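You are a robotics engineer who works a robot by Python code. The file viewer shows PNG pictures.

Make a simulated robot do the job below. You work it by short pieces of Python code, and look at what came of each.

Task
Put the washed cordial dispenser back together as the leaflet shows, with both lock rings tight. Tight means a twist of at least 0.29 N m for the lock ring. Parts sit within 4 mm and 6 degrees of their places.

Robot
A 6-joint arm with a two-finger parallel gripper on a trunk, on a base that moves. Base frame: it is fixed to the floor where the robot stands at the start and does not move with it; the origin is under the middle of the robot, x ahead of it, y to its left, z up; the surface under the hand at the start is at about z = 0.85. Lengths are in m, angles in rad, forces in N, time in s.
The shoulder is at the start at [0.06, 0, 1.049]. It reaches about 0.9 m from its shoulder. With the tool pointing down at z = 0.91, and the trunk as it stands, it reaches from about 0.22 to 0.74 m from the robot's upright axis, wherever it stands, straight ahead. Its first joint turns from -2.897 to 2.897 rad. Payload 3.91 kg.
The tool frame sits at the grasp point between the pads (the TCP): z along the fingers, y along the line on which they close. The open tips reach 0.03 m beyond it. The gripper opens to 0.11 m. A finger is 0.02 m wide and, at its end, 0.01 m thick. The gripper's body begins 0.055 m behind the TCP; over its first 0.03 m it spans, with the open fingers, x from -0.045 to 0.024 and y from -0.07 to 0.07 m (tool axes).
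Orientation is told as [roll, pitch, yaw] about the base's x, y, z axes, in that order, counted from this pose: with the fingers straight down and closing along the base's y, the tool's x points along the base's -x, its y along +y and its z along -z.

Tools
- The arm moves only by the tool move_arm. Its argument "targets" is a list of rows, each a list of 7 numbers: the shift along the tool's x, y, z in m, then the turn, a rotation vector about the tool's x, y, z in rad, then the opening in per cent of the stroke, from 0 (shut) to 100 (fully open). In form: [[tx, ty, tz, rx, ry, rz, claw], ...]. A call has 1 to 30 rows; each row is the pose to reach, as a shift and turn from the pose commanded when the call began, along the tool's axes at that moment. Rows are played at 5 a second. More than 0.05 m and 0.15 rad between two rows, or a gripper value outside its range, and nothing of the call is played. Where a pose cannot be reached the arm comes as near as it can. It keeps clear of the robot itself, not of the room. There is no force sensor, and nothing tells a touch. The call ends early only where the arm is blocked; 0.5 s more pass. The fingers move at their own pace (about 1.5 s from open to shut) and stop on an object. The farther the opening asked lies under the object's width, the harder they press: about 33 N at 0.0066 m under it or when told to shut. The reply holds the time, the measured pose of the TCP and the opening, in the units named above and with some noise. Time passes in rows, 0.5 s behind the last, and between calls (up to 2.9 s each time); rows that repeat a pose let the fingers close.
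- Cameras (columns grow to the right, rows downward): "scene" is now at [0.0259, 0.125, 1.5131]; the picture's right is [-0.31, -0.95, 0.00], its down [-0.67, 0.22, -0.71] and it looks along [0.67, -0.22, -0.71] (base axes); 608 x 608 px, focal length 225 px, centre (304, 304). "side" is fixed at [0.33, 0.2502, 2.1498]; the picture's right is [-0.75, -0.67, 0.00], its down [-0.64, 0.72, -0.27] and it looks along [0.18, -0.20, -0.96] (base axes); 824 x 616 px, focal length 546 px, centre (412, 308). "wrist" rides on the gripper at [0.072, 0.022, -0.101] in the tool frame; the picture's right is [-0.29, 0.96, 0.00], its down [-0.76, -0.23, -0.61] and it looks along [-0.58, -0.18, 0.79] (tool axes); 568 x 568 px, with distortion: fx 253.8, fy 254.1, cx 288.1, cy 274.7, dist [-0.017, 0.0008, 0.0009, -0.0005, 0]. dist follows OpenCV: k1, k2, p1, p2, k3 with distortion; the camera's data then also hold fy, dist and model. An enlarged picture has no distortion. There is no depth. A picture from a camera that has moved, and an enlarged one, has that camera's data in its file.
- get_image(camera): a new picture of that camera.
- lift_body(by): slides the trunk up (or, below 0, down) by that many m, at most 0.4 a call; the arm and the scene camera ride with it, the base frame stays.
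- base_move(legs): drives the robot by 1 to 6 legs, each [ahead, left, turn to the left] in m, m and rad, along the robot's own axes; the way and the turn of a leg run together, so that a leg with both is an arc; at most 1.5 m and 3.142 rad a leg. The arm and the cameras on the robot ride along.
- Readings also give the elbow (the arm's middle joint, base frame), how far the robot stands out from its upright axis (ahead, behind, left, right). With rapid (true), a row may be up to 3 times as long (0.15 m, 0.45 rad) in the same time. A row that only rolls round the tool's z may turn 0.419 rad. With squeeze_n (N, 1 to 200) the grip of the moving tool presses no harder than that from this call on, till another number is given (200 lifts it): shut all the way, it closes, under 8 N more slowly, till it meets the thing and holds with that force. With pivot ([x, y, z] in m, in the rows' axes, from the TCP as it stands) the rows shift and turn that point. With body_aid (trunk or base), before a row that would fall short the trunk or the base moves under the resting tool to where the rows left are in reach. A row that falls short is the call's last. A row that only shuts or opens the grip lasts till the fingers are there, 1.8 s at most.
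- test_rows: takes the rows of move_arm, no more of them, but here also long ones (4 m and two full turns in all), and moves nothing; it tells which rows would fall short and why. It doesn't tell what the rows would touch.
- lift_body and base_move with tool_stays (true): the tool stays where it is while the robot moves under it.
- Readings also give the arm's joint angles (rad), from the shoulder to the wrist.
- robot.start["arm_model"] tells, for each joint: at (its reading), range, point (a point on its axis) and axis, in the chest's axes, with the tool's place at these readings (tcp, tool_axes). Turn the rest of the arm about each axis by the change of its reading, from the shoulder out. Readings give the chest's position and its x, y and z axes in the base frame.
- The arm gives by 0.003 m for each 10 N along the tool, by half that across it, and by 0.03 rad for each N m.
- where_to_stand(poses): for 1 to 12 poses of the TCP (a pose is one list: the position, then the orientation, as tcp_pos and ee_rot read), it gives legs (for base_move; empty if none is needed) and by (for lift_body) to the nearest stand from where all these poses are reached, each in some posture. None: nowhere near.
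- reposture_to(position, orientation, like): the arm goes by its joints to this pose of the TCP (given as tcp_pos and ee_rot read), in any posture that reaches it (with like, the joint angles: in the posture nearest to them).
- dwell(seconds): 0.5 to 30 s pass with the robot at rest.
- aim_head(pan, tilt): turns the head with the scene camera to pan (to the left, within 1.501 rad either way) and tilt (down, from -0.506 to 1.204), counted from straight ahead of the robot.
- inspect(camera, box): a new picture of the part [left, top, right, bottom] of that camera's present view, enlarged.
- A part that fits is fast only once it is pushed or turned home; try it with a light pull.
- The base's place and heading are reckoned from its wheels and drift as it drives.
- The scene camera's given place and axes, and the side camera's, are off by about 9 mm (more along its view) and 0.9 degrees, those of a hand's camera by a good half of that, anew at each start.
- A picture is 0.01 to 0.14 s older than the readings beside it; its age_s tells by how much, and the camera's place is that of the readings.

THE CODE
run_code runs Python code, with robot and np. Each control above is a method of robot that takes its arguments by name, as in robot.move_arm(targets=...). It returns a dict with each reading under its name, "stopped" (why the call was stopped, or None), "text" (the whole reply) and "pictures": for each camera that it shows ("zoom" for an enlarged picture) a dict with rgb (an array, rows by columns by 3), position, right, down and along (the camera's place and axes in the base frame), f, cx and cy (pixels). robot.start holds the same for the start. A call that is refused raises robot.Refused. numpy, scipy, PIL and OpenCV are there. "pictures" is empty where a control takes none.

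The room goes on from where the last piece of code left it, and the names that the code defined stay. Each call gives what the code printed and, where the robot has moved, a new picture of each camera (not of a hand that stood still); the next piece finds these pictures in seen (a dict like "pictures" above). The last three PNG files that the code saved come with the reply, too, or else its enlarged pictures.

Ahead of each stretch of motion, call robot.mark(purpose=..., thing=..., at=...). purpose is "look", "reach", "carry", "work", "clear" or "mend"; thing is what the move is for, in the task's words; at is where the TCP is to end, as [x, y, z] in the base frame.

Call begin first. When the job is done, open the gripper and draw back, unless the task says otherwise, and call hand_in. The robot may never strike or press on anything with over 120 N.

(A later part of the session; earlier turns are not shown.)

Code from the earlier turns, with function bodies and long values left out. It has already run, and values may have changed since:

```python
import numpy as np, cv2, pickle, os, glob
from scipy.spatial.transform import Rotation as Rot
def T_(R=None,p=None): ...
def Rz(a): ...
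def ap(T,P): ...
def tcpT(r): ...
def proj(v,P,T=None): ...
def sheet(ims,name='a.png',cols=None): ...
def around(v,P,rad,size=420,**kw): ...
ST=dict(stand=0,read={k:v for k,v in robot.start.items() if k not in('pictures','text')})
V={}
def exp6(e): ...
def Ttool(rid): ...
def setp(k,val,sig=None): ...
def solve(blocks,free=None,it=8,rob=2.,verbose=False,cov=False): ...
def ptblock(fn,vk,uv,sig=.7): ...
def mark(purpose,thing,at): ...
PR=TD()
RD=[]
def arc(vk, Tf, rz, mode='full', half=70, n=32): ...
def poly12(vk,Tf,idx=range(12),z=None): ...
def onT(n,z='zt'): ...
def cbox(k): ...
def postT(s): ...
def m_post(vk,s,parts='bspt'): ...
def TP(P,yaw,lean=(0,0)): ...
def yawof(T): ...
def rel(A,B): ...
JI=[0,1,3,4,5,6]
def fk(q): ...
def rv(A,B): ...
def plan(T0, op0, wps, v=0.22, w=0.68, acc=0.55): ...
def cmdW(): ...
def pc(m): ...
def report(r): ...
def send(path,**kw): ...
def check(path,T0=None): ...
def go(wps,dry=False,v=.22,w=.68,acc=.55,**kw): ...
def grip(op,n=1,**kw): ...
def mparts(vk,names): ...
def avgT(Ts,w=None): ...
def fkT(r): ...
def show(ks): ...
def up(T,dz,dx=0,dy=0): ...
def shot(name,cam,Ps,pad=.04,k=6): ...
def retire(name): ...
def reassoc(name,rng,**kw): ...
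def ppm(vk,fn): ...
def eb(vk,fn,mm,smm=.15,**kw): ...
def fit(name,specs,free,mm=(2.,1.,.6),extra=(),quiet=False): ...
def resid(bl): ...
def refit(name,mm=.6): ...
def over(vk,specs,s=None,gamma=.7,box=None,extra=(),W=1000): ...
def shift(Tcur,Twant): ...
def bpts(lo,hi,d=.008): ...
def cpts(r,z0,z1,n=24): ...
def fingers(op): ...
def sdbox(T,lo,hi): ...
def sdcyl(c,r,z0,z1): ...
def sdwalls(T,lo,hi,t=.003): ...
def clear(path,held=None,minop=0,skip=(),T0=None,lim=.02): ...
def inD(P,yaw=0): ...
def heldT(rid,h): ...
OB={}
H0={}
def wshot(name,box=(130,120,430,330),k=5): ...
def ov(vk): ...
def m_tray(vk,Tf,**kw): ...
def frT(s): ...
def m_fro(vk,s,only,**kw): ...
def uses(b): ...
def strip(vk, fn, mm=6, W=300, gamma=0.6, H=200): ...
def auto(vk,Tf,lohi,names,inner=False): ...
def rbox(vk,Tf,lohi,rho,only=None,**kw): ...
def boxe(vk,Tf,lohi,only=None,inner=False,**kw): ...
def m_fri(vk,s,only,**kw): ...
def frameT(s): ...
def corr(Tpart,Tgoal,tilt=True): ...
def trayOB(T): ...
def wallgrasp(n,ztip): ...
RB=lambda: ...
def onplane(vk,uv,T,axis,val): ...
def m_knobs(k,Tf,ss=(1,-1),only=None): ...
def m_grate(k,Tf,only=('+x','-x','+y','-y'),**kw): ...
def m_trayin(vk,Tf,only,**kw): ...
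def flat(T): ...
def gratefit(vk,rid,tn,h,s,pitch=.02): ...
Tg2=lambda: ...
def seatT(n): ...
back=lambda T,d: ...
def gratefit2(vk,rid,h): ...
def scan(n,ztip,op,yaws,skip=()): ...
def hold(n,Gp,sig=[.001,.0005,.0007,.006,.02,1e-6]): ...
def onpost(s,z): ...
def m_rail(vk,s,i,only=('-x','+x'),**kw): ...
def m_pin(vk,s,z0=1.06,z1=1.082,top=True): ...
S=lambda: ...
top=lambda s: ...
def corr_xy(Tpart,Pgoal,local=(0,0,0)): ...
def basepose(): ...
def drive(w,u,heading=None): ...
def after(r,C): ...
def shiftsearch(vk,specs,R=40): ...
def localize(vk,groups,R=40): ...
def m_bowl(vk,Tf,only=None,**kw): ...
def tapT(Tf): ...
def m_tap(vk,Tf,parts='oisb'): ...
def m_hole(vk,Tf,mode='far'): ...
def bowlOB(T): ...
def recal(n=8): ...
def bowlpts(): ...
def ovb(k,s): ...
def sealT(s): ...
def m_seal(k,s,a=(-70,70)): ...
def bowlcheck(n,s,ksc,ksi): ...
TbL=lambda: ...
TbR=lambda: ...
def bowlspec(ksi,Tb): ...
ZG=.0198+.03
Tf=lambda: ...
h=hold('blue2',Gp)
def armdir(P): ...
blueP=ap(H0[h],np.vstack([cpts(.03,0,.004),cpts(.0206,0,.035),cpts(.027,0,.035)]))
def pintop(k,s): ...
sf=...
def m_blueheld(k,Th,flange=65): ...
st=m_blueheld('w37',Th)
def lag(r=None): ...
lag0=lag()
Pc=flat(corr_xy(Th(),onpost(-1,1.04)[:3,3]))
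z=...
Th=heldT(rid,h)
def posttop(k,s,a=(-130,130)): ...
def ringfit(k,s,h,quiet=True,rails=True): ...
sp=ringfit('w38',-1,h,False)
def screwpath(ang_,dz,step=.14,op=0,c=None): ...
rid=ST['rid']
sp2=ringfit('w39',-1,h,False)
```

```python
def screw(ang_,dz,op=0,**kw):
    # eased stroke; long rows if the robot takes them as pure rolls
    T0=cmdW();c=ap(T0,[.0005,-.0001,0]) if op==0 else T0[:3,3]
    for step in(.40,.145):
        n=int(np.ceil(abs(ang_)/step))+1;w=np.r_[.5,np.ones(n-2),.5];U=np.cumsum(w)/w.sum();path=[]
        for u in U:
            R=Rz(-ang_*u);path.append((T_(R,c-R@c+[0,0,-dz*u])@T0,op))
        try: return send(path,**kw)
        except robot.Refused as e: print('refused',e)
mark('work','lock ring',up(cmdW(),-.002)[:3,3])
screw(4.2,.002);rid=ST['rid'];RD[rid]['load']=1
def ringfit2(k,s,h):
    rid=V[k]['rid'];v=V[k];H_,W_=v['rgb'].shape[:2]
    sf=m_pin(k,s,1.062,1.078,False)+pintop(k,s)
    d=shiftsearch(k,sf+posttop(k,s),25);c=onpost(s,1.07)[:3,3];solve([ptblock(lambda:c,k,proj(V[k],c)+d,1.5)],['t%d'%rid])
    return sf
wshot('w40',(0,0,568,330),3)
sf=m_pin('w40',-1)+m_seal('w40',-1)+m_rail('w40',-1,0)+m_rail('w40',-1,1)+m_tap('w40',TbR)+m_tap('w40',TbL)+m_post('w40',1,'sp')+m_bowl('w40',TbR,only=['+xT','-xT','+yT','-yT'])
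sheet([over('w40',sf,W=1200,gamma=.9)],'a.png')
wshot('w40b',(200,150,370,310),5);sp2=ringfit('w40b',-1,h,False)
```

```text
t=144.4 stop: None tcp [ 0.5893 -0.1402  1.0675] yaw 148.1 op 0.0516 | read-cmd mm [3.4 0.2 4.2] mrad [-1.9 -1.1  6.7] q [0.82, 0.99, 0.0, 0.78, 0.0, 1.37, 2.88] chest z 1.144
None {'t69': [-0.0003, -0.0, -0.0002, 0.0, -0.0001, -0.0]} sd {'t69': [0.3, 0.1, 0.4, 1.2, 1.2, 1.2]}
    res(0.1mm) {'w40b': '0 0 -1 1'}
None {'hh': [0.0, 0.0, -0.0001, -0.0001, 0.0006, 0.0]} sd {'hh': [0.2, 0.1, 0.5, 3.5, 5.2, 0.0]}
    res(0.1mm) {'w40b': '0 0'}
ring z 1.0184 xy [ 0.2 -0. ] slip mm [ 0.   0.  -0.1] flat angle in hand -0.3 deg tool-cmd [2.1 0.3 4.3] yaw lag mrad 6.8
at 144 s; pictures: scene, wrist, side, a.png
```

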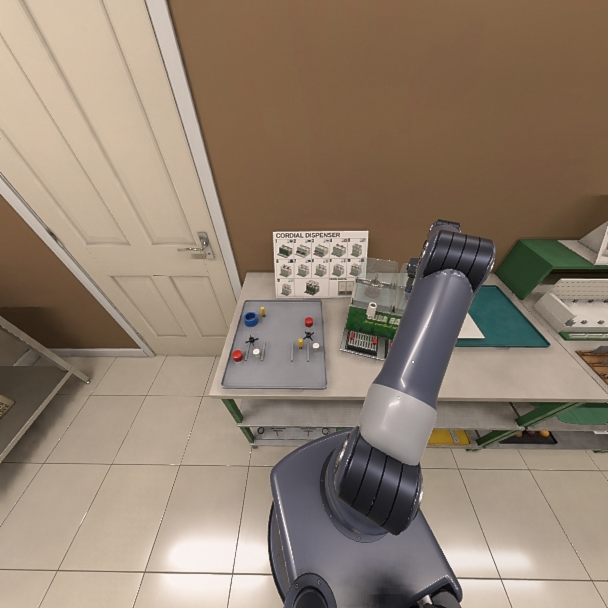

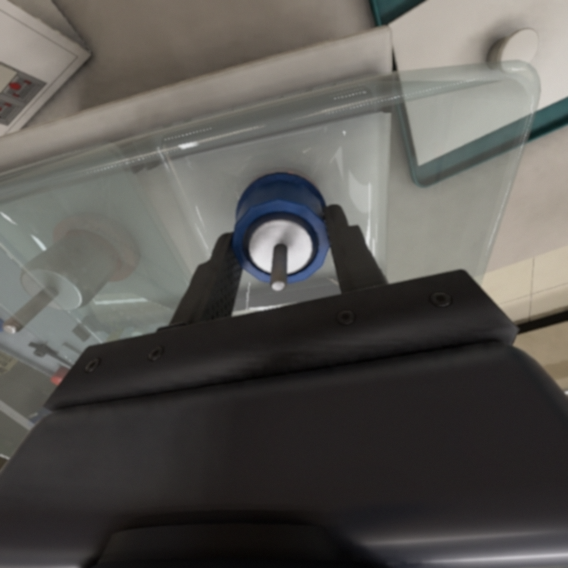

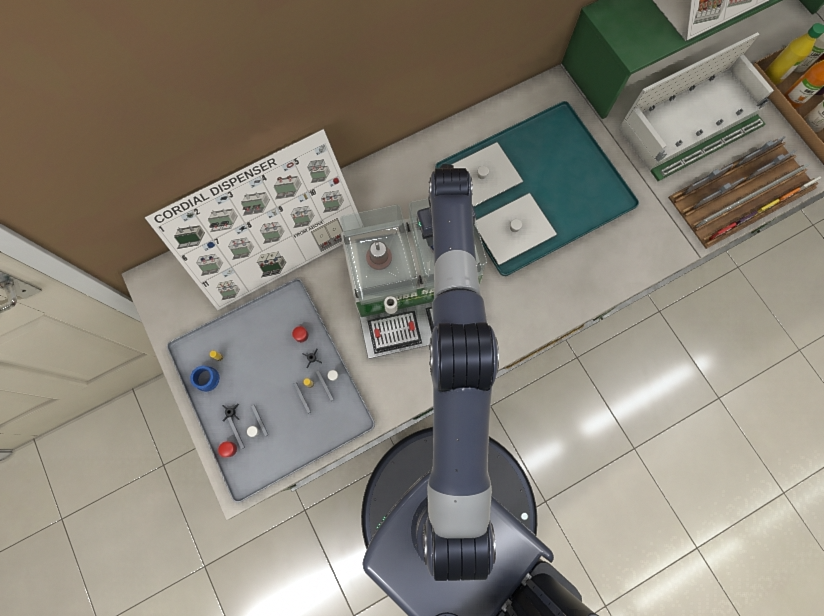

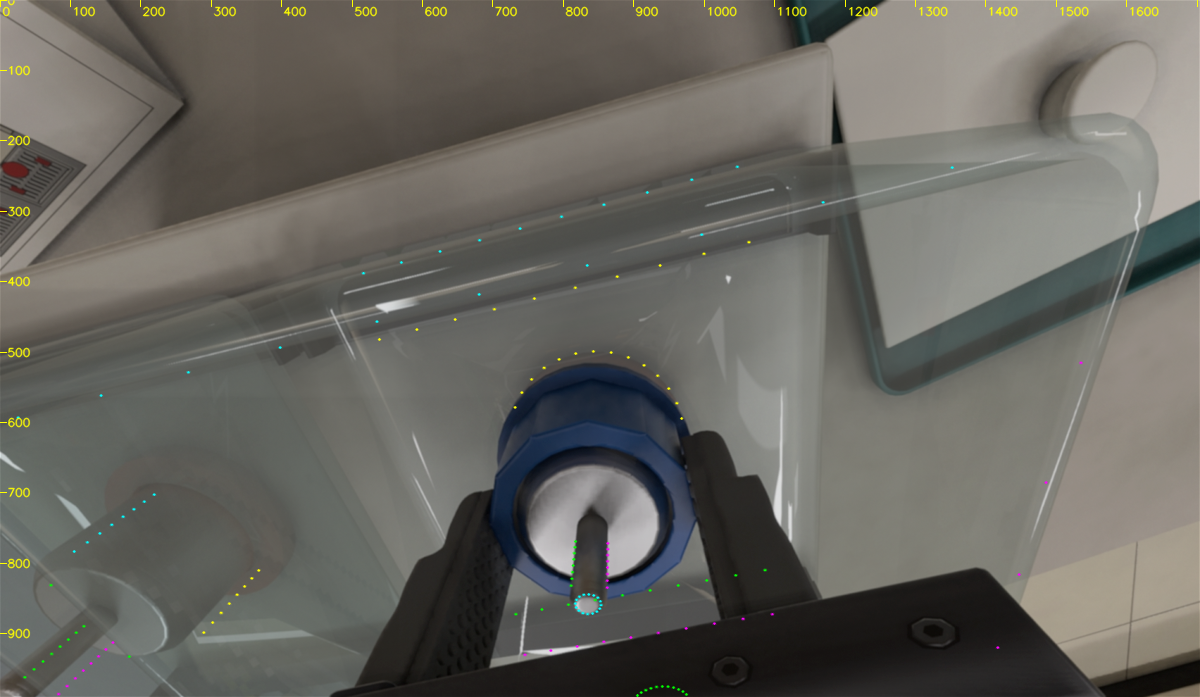

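```python
import inspect as I
print({k:v for k,v in ST['read'].items() if k not in('pictures',)})
print(ST['op'],ST['rid']);print(np.round(cmdW(),4))
print(PR['s_blue'])
print(list(OB.keys()))
wshot('b2x',(200,150,370,310),5)
sp=ringfit('b2x',-1,'h_blue2')
sheet([over('b2x',sp,W=900,box='auto')],'a.png',1)
```

```text
{'stopped': None, 'time_s': 144.4, 'tcp_pos': [0.591, -0.1428, 1.0675], 'ee_rot': [0.001, 0.002, 2.572], 'opening': 0.0516, 'joint angles': [0.82, 0.993, 0.0, 0.775, 0.0, 1.372, 2.885], 'elbow': [0.3687, 0.0951, 1.3688], "joints allow a turn about the tool's z of": [0.0, -5.76], 'trunk travel left (down, up)': [-0.583, 0.007], 'robot x, y, heading': [0.1111, 0.3074, -0.001], 'stands out': [0.551, 0.296, 0.296, 0.531], 'chest position': [0.1141, 0.3081, 1.144], 'chest axes': [[1.0, -0.0058, -0.0008], [0.0058, 1.0, 0.0007], [0.0008, -0.0007, 1.0]], 'head pan, tilt': [-0.316, 0.785], 'T': array([[ 0.8422, -0.5392,  0.0004,  0.5898],
       [-0.5392, -0.8422, -0.0005, -0.1428],
       [ 0.0006,  0.0002, -1.    ,  1.0675],
       [ 0.    ,  0.    ,  0.    ,  1.    ]]), 'stand': 3, 'cmd': array([[ 0.8385, -0.5449,  0.    ,  0.5876],
       [-0.5449, -0.8385,  0.    , -0.143 ],
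       [ 0.    ,  0.    , -1.    ,  1.0633],
       [ 0.    ,  0.    ,  0.    ,  1.    ]]), 'load': 1, 'T0': array([[ 0.8421, -0.5393,  0.0011,  0.591 ],
       [-0.5393, -0.8421, -0.0019, -0.1428],
       [ 0.002 ,  0.001 , -1.    ,  1.0675],
       [ 0.    ,  0.    ,  0.    ,  1.    ]]), 'Tw': array([[ 0.8418, -0.5398, -0.0001,  0.5896],
       [-0.5398, -0.8418,  0.0006, -0.1431],
       [-0.0004, -0.0005, -1.    ,  1.068 ],
       [ 0.    ,  0.    ,  0.    ,  1.    ]]), 'avg': 1}
0 69
[[ 0.8456 -0.5337  0.      0.5859]
 [-0.5337 -0.8456  0.     -0.1404]
 [ 0.      0.     -1.      1.0633]
 [ 0.      0.      0.      1.    ]]
[0.0206 0.0259 0.0348 0.0298]
['table', 'house', 'rails', 'plate', 'postL', 'pinL', 'postR', 'pinR', 'blue1', 'red1', 'red2', 'yel1', 'yel2', 'wh1', 'wh2', 'imp1', 'imp2', 'leaflet', 'trayL', 'trayR', 'grateL', 'grateR', 'rim', 'bar0', 'bar1', 'bar2', 'bar3', 'lid1', 'lid2', 'cabinet', 'bowlL', 'bowlR']
ring z 1.0185 xy [ 0.2 -0. ] slip mm [ 0.   0.1 -0.1] flat angle in hand -0.7 deg tool-cmd [2.  0.4 4.4] yaw lag mrad 6.8
at 144 s; pictures: a.png
```

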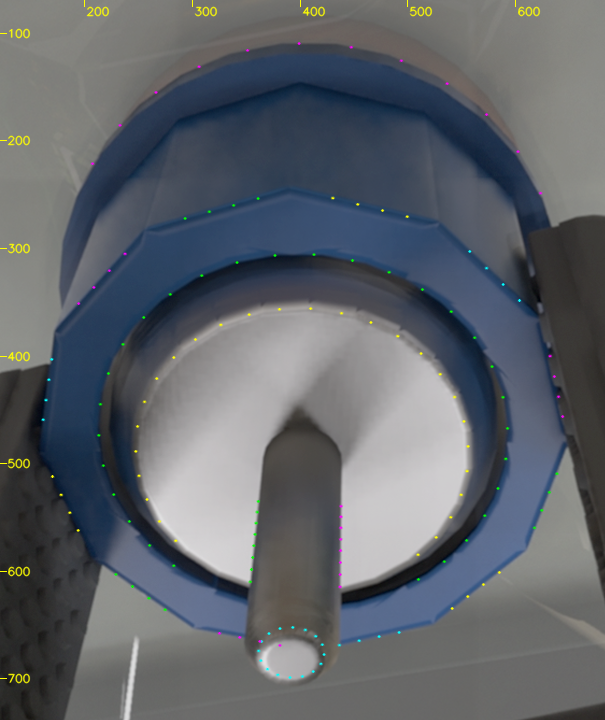

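```python
def rollpath(T0,ang_,dz,op,c=None,step=.40):
    c=T0[:3,3] if c is None else c
    n=int(np.ceil(abs(ang_)/step))+1;w=np.r_[.5,np.ones(n-2),.5];U=np.cumsum(w)/w.sum();path=[]
    for u in U:
        R=Rz(-ang_*u);path.append((T_(R,c-R@c+[0,0,-dz*u])@T0,op))
    return path
# bookkeeping offset of the commanded pose
ST['cmd']=T_(p=[.0018,0,.0008])@ST['cmd']
T0=up(cmdW(),.0034);op=pc(.066)
c=ap(T0,[.0005,-.0001,0])
path=[(T0,0),(T0,op)]+rollpath(T0,-5.745,0,op,c)
print(len(path));print(check(path));print(clear(path,None,0,skip=('postR','pinR')))
```

```text
18
rows 18 qmin [ 0.82  0.99  0.77  0.    1.37 -2.85  0.  ] qmax [0.821 0.997 0.772 0.    1.377 2.892 0.   ] dq [0.   0.   0.   0.   0.   0.38]
True
clear mm: {'body-bowlR': np.float64(8.3), 'fing-bowlR': np.float64(8.5), 'fing-rails': np.float64(17.7)}
0.008316594169578622
at 144 s; pictures: none, as the robot has not moved
```

```python
mark('work','blue lock ring (right bowl)',T0[:3,3])
Tend=path[-1][0]
r=send(path+[(Tend,op),(Tend,0)],squeeze_n=15)
print(ST['read']['joint angles'],ST['read']['opening'],ST['read']['stopped'])
wshot('b2y',(200,150,370,310),5)
sp=ringfit('b2y',-1,'h_blue2')
sheet([over('b2y',sp,W=900,box='auto')],'a.png',1)
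```

```text
t=149.8 stop: None tcp [ 0.5878 -0.1394  1.067 ] yaw 117.2 op 0.0515 | read-cmd mm [-0.   0.7 -0.5] mrad [ 0.4 -3.1  4.9] q [0.82, 0.99, 0.0, 0.78, 0.0, 1.37, -2.86] chest z 1.144
[0.822, 0.99, 0.0, 0.778, 0.003, 1.372, -2.859] 0.0515 None
ring z 1.0186 xy [-0.5  0.3] slip mm [-0.2 -0.  -0.9] flat angle in hand -2.6 deg tool-cmd [-0.4  1.1  1.1] yaw lag mrad 4.8
at 150 s; pictures: scene, wrist, side, a.png
```

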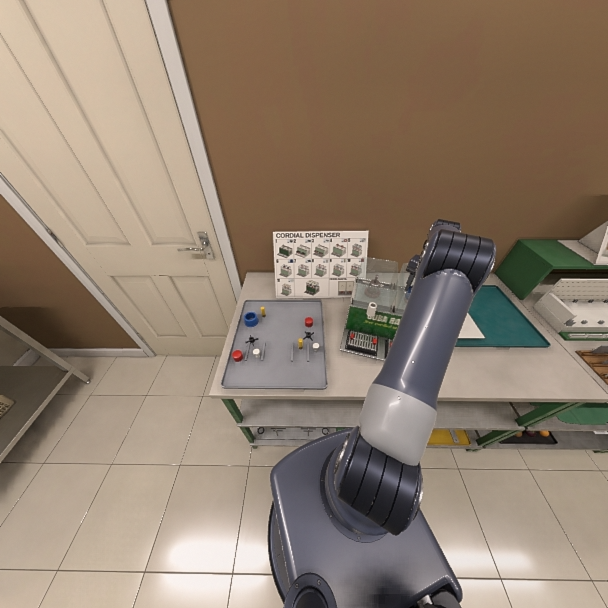

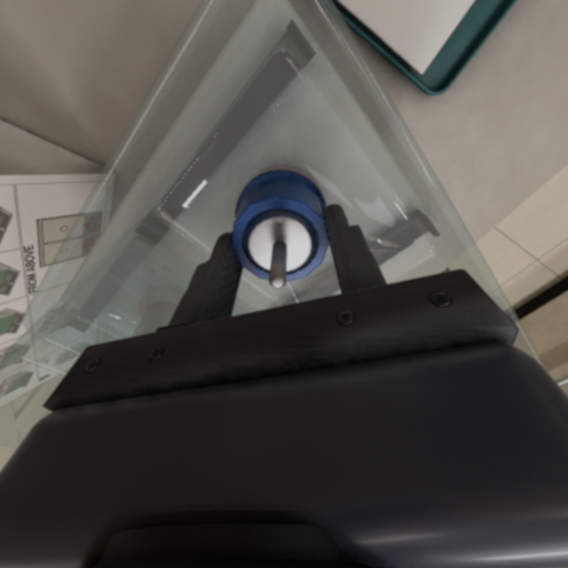

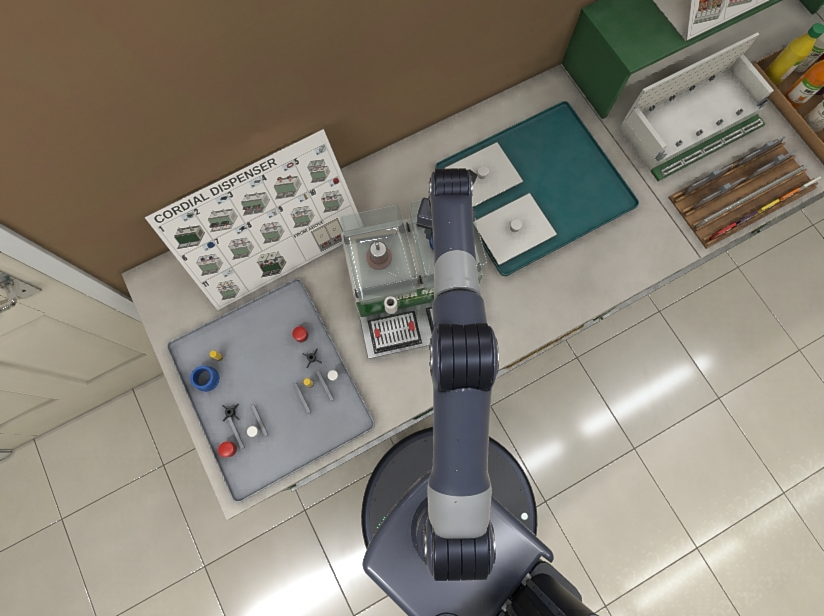

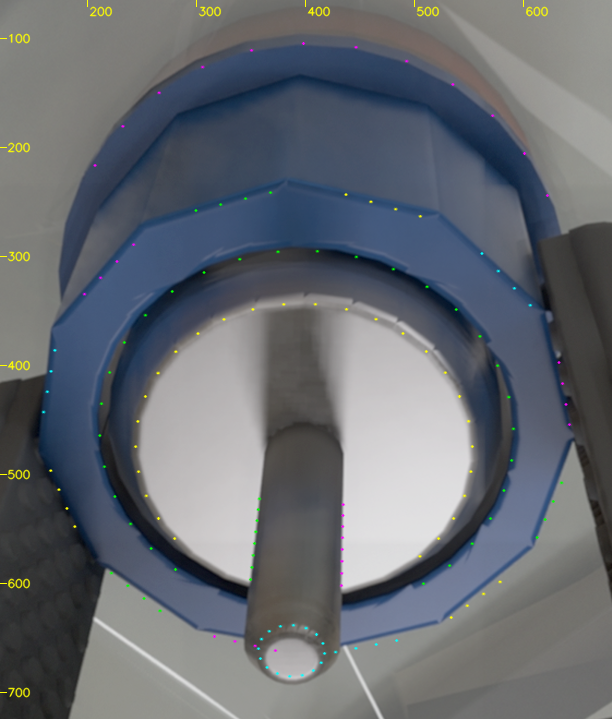

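```python
H0['h_blue2']=H0['hh']@exp6(PR['hh']);PR['h_blue2'][:]=0
r=screw(np.radians(240),.0033)
wshot('b2z',(200,150,370,310),5)
sp=ringfit('b2z',-1,'h_blue2')
sheet([over('b2z',sp,W=900,box='auto')],'a.png',1)
```

```text
t=152.6 stop: None tcp [ 0.588  -0.142   1.0663] yaw -123.2 op 0.0514 | read-cmd mm [ 0.1 -1.   2.1] mrad [-3.9  5.  -1.3] q [0.82, 1.0, 0.0, 0.77, -0.0, 1.37, 1.34] chest z 1.144
ring z 1.0165 xy [-0.  -0.6] slip mm [-0.1 -0.1  0.2] flat angle in hand 0.1 deg tool-cmd [-0.2 -0.   2.1] yaw lag mrad -0.7
at 153 s; pictures: scene, wrist, side, a.png
```

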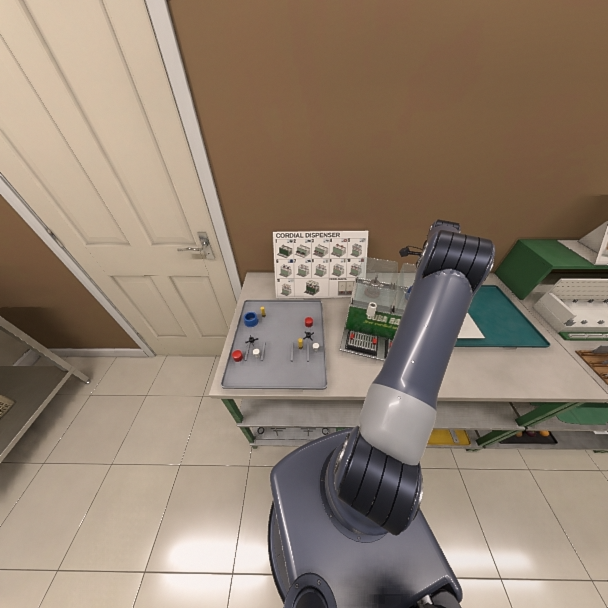

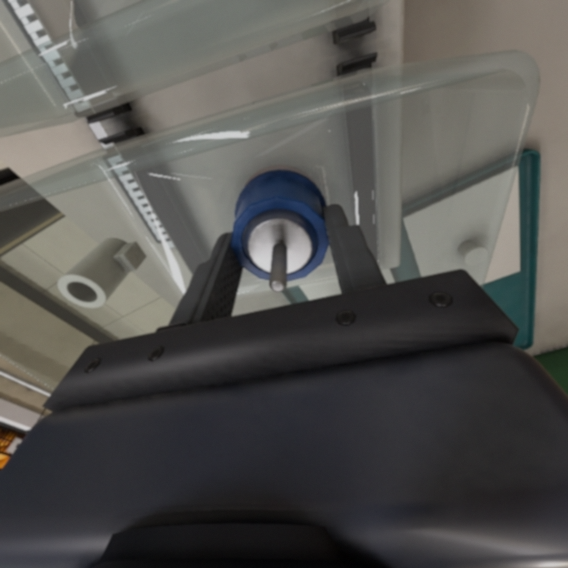

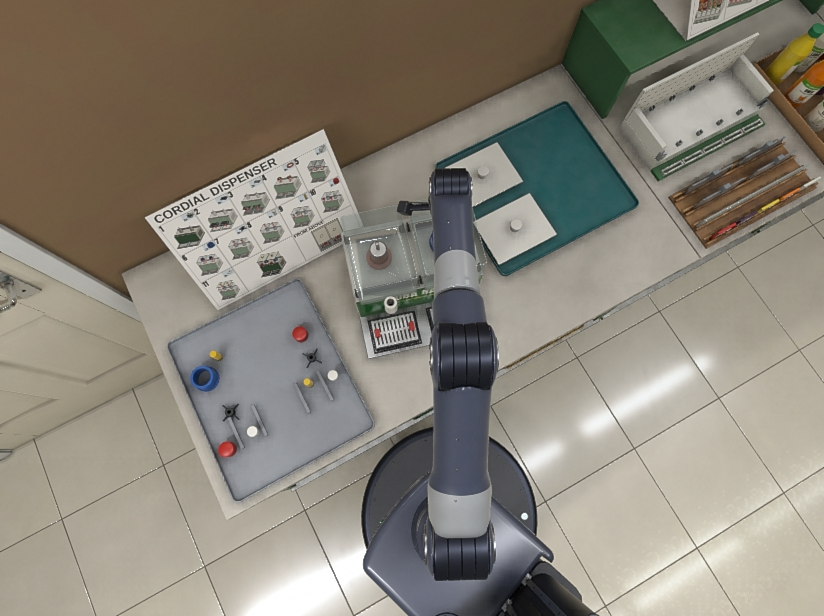

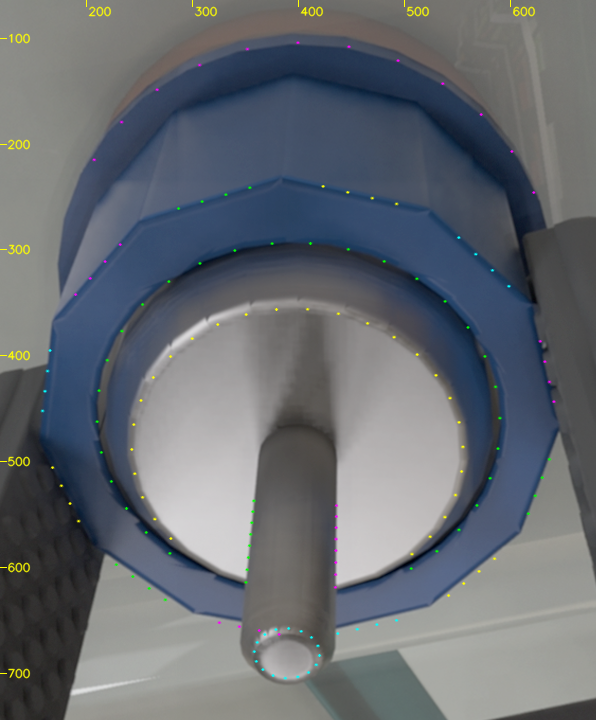

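```python
r=screw(np.radians(87),.0007)
wshot('b2w',(200,150,370,310),5)
sp=ringfit('b2w',-1,'h_blue2')
sheet([over('b2w',sp,W=900,box='auto')],'a.png',1)
```

```text
t=154.1 stop: None tcp [ 0.5876 -0.1397  1.0634] yaw 149.6 op 0.0514 | read-cmd mm [-0.1  0.7 -0.1] mrad [-2.1  2.4 -5. ] q [0.82, 0.99, 0.0, 0.78, -0.0, 1.37, 2.86] chest z 1.144
ring z 1.0143 xy [-0.1 -0. ] slip mm [-0.7 -0.  -0.9] flat angle in hand 1.4 deg tool-cmd [-0.6  0.9  1.7] yaw lag mrad -4.1
at 154 s; pictures: scene, wrist, side, a.png
```

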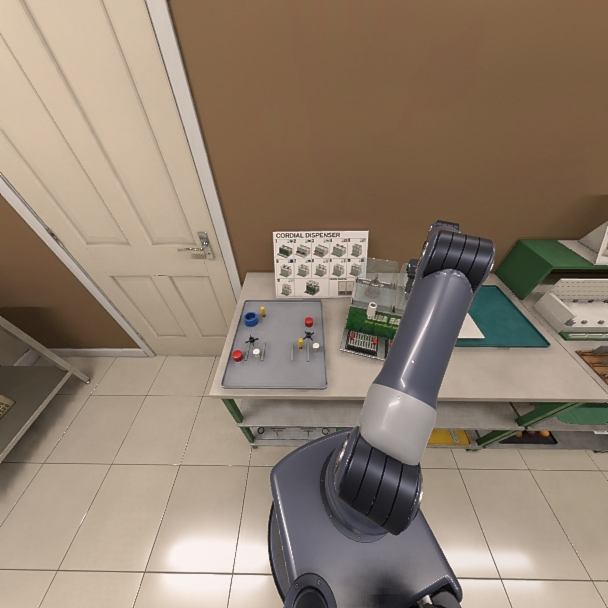

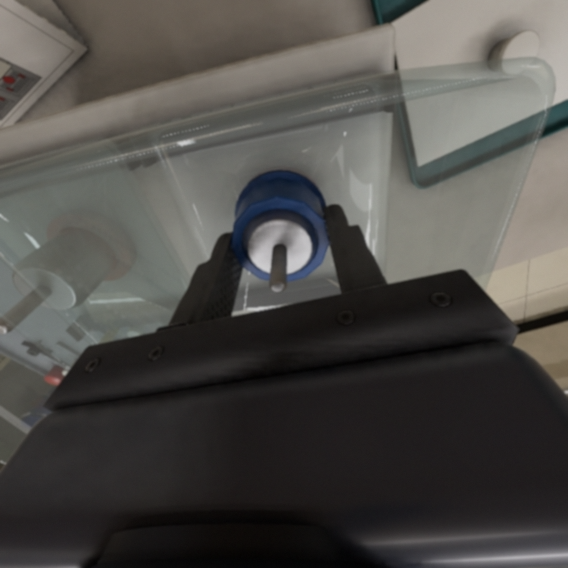

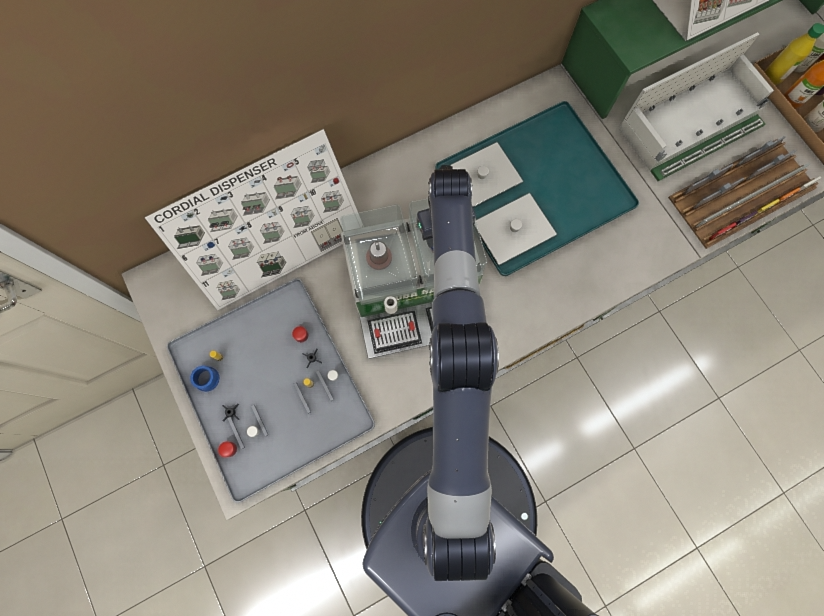

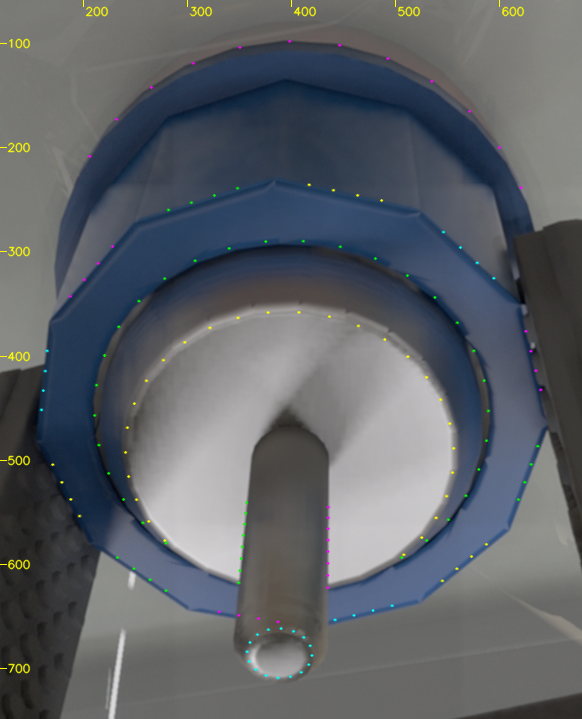

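```python
T0=up(cmdW(),.0015);op=pc(.066)
c=ap(T0,[.0005,-.0001,0])
path=[(cmdW(),op)]+rollpath(cmdW(),-np.radians(270),-.0015,op,c)
Tend=path[-1][0]
print(check(path));print(clear(path,None,0,skip=('postR','pinR')))
mark('work','blue lock ring (right bowl)',Tend[:3,3])
r=send(path+[(Tend,op),(Tend,0)]+rollpath(Tend,np.radians(75),.0012,0,c))
wshot('b2v',(200,150,370,310),5)
H0['h_blue2']=T_(p=[0,0,.0008])@H0['h_blue2']
sp=ringfit('b2v',-1,'h_blue2')
sheet([over('b2v',sp,W=900,box='auto')],'a.png',1)
```

```text
rows 14 qmin [ 0.82  1.    0.77 -0.    1.37 -1.86  0.  ] qmax [ 0.821  1.     0.777 -0.     1.371  2.855  0.   ] dq [0.   0.   0.   0.   0.   0.39]
True
clear mm: {'body-bowlR': np.float64(5.6), 'fing-bowlR': np.float64(8.5), 'fing-rails': np.float64(14.2)}
0.005607291789239957
t=159.9 stop: None tcp [ 0.5903 -0.1414  1.0637] yaw -14.2 op 0.0514 | read-cmd mm [ 1.6 -0.9 -0.1] mrad [-2.9  0.8 14.8] q [0.82, 1.0, 0.0, 0.78, -0.0, 1.37, -0.56] chest z 1.144
ring z 1.0133 xy [ 0.6 -0.1] slip mm [ 0.4 -0.   0.7] flat angle in hand 0.7 deg tool-cmd [ 0.3  0.1 -0.4] yaw lag mrad 15.2
at 160 s; pictures: scene, wrist, side, a.png
```

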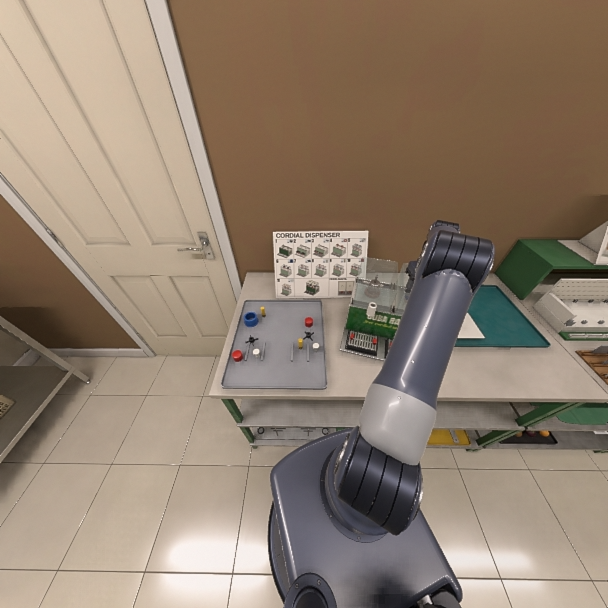

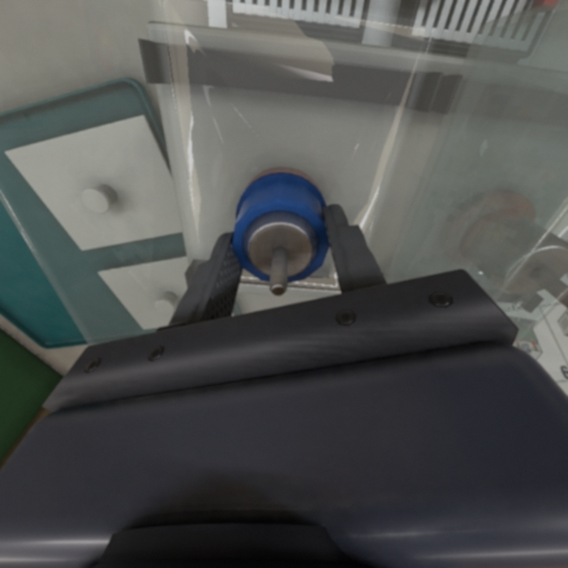

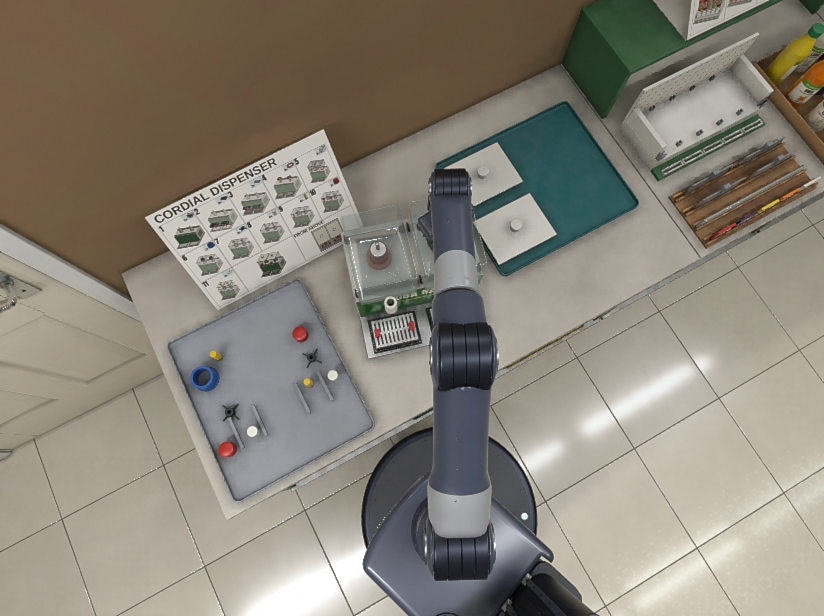

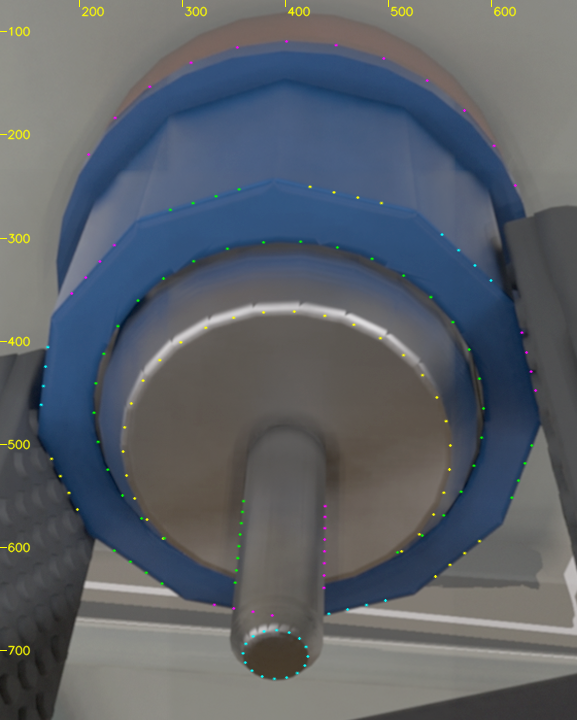

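```python
H0['h_blue2']=H0['hh']@exp6(PR['hh']);PR['h_blue2'][:]=0
def nudge(a):
    T0=cmdW();c=ap(T0,[.0005,-.0001,0]);n=int(np.ceil(abs(a)/.1))
    return send([(T_(Rz(-a*u),c-Rz(-a*u)@c)@T0,0) for u in np.arange(1,n+1)/n])
r=nudge(.08)
wshot('b2u',(200,150,370,310),5)
sp=ringfit('b2u',-1,'h_blue2')
sheet([over('b2u',sp,W=900,box='auto')],'a.png',1)
```

```text
t=160.6 stop: None tcp [ 0.5904 -0.1414  1.0636] yaw -18.9 op 0.052 | read-cmd mm [ 1.8 -0.9 -0.2] mrad [-4.4 -0.5 13.8] q [0.82, 1.0, 0.0, 0.78, -0.0, 1.36, -0.48] chest z 1.144
ring z 1.0131 xy [ 0.6 -0.3] slip mm [-0.1 -0.1 -0.3] flat angle in hand 1.2 deg tool-cmd [ 0.3  0.2 -0.3] yaw lag mrad 14.8
at 161 s; pictures: scene, wrist, side, a.png
```

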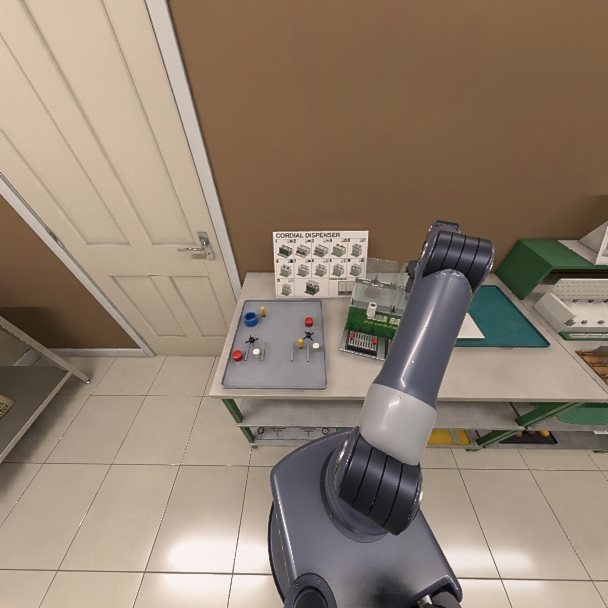

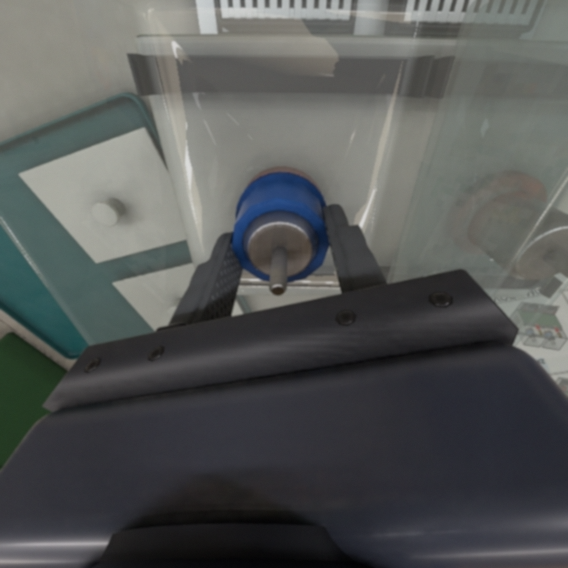

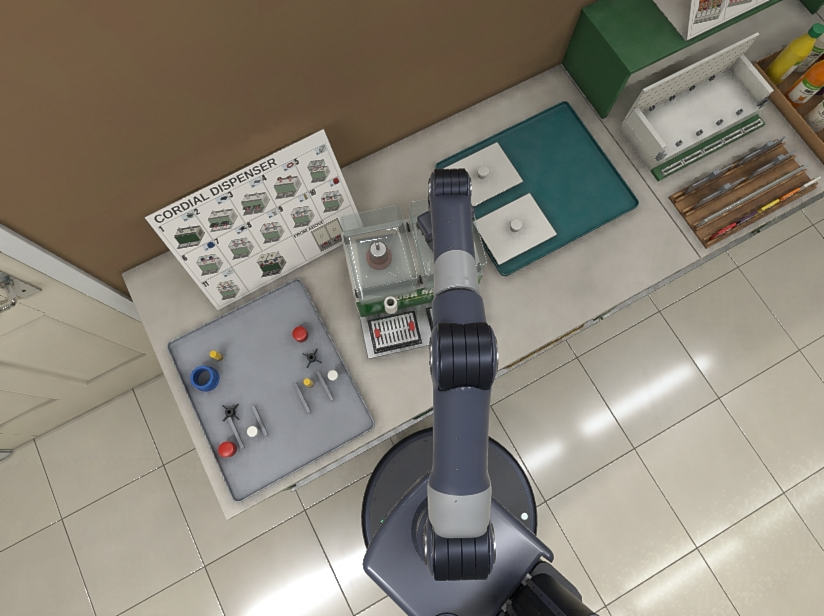

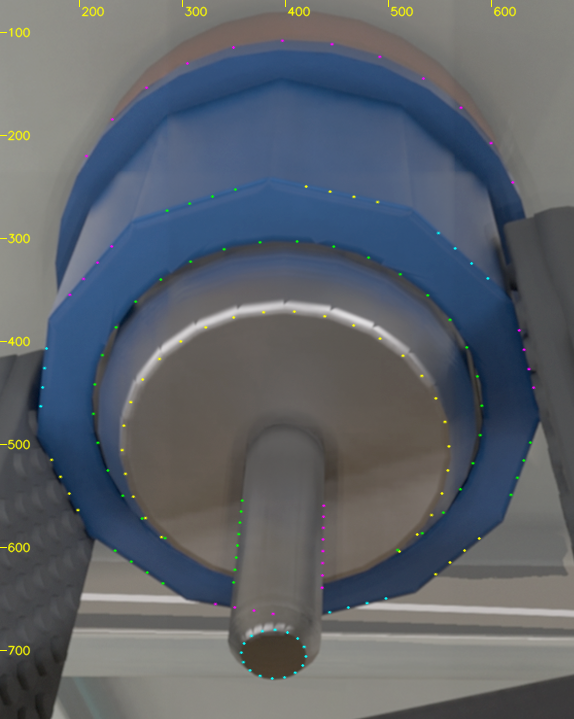

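```python
r=nudge(.35)
wshot('b2t',(200,150,370,310),5)
sp=ringfit('b2t',-1,'h_blue2')
sheet([over('b2t',sp,W=900,box='auto')],'a.png',1)
```

```text
t=161.9 stop: None tcp [ 0.5883 -0.1412  1.0646] yaw -39.0 op 0.0528 | read-cmd mm [-0.3 -0.4  0.8] mrad [-1.   3.5 12.8] q [0.82, 1.0, 0.0, 0.78, -0.0, 1.37, -0.13] chest z 1.144
ring z 1.0134 xy [ 0.3 -0.3] slip mm [ 0.9 -0.   0.3] flat angle in hand -11.5 deg tool-cmd [-0.7  0.8 -0.6] yaw lag mrad 12.5
at 162 s; pictures: scene, wrist, side, a.png
```

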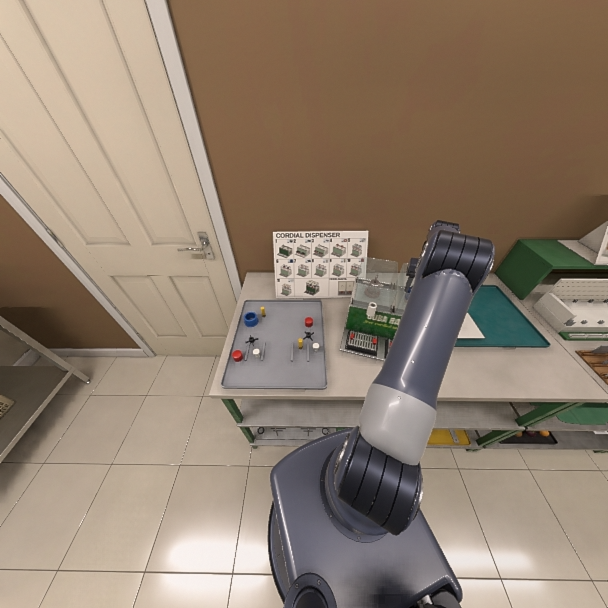

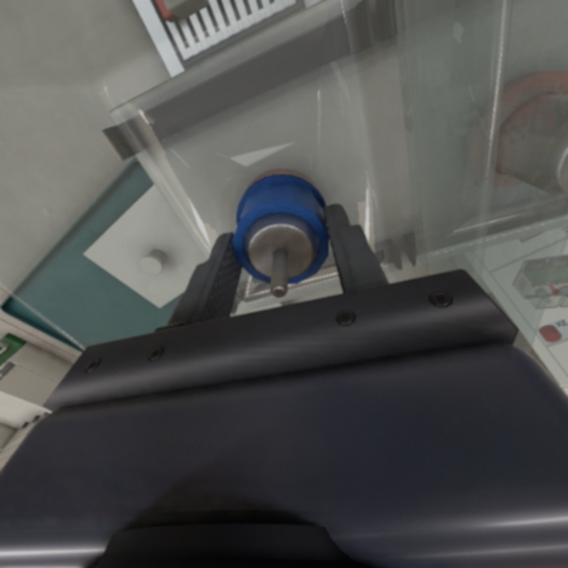

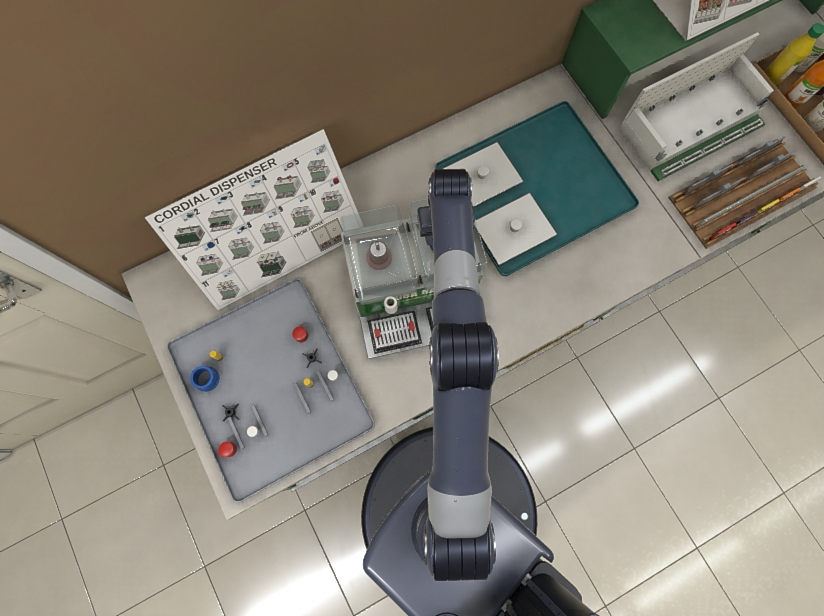

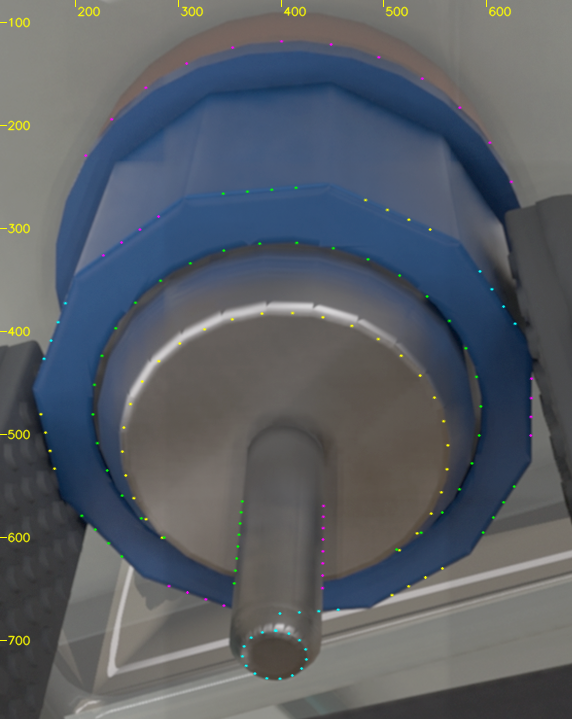

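```python
def nudge(a,**kw):
    T0=cmdW();c=ap(T0,[.0005,-.0001,0]);n=int(np.ceil(abs(a)/.1))
    return send([(T_(Rz(-a*u),c-Rz(-a*u)@c)@T0,0) for u in np.arange(1,n+1)/n],**kw)
r=nudge(.26,squeeze_n=28)
wshot('b2s',(200,150,370,310),5)
sp=ringfit('b2s',-1,'h_blue2')
sheet([over('b2s',sp,W=900,box='auto')],'a.png',1)
```

```text
t=162.9 stop: None tcp [ 0.5883 -0.1411  1.0647] yaw -53.2 op 0.0515 | read-cmd mm [-0.2 -0.2  0.9] mrad [ 0.3 -2.2 25.8] q [0.82, 1.0, 0.0, 0.78, 0.0, 1.37, 0.11] chest z 1.144
ring z 1.0141 xy [-0. -0.] slip mm [ 0.8 -0.   0.4] flat angle in hand 0.5 deg tool-cmd [-0.7  1.3 -0.1] yaw lag mrad 26.0
at 163 s; pictures: scene, wrist, side, a.png
```

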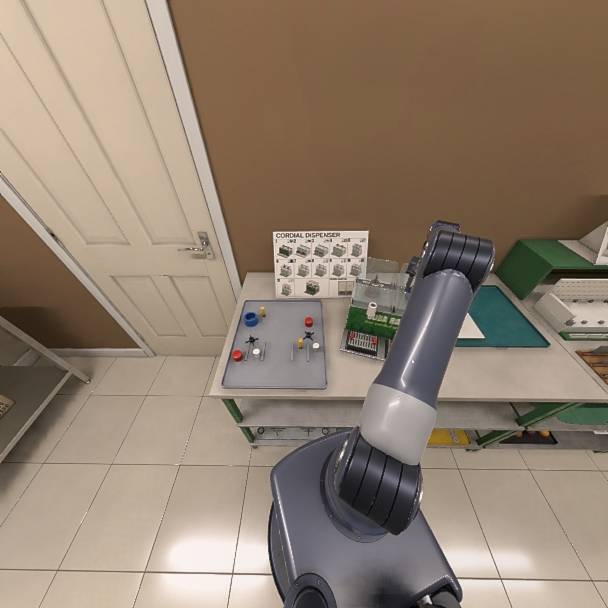

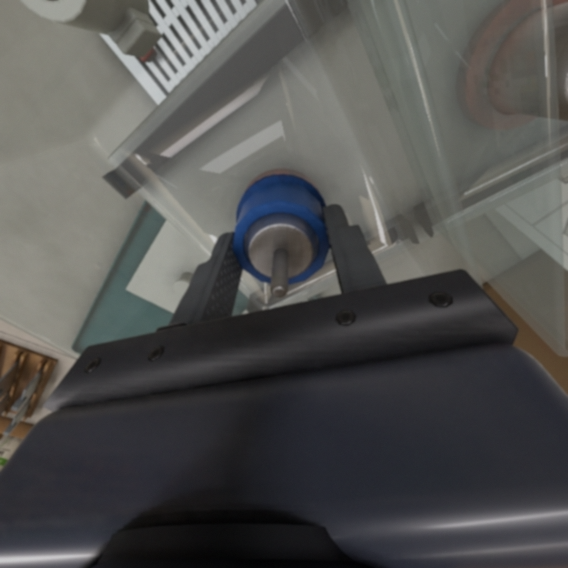

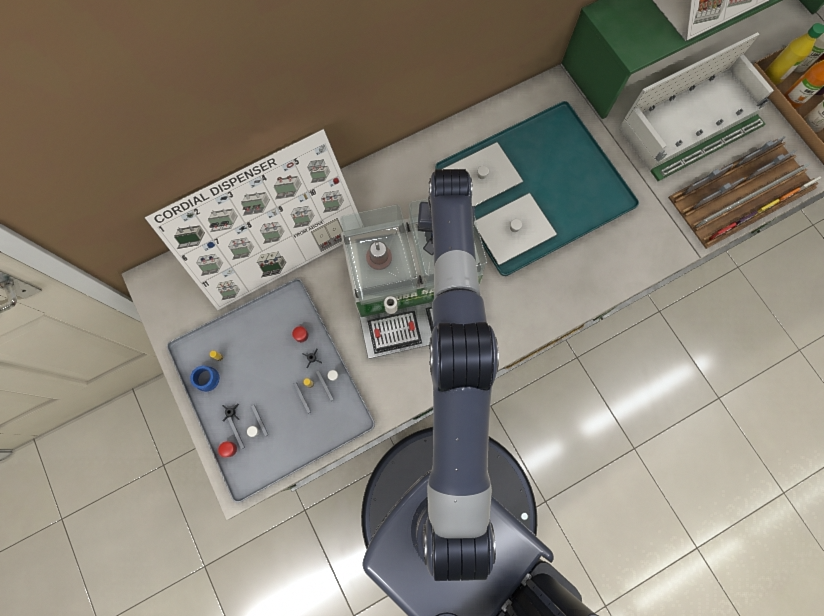

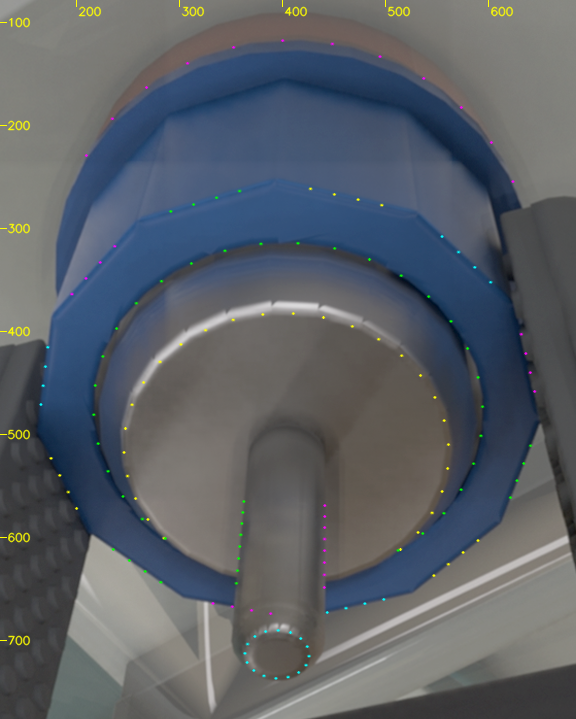

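```python
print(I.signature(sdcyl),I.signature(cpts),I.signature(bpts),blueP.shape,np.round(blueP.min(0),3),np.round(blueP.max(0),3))
OB['blueR']=sdcyl(onpost(-1,0)[:3,3],.027,1.0135,1.0485)
scan('blue1',PR['zt'][0]+ZG-.03,.066,[83.8,113.8,143.8])
Tc=cmdW();op=pc(.066)
Gb=TP([*PR['blue1'][:2],PR['zt'][0]+ZG],PR['a_blue1'][0]+np.pi/2)
Hb=up(Gb,.035)
Ta=up(Tc,1.175-Tc[2,3])
Tm=TP([.74,.20,1.17],yawof(Hb))
wps=[dict(T=Ta,op=op,r=.02),dict(T=TP([.70,.12,1.175],np.radians(30)),op=op,r=.08),dict(T=up(Gb,.10),op=op,r=.06),dict(T=Hb,op=op)]
path=plan(Tc,op,wps);print(len(path));print(check(path));print(clear(path,None,0,skip=('postR','pinR','blueR')))
print(np.round([np.r_[p[0][:3,3],np.degrees(yawof(p[0]))] for p in path],3))
```

```text
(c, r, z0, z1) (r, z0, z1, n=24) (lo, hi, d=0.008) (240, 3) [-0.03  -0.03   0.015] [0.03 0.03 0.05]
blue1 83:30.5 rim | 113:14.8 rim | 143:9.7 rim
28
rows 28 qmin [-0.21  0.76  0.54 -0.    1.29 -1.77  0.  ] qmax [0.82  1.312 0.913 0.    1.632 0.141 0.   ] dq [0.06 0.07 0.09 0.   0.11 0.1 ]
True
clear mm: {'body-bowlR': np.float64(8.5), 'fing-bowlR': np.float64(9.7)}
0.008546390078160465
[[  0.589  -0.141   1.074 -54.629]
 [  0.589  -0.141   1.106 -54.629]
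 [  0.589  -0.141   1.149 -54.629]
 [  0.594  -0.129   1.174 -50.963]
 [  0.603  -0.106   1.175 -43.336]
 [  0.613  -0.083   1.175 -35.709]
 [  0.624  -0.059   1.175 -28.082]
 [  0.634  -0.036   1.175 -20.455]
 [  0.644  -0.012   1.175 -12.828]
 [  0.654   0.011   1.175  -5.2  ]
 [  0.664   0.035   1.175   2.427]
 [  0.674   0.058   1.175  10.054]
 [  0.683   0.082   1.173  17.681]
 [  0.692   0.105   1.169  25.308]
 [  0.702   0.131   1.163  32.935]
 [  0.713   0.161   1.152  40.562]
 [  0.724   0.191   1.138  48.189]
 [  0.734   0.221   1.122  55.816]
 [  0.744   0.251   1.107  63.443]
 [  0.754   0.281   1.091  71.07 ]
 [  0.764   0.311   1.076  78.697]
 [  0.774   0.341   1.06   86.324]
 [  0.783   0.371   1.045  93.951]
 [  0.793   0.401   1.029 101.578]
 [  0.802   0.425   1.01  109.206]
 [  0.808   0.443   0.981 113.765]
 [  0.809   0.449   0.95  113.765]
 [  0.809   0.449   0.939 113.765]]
at 163 s; pictures: none, as the robot has not moved
```

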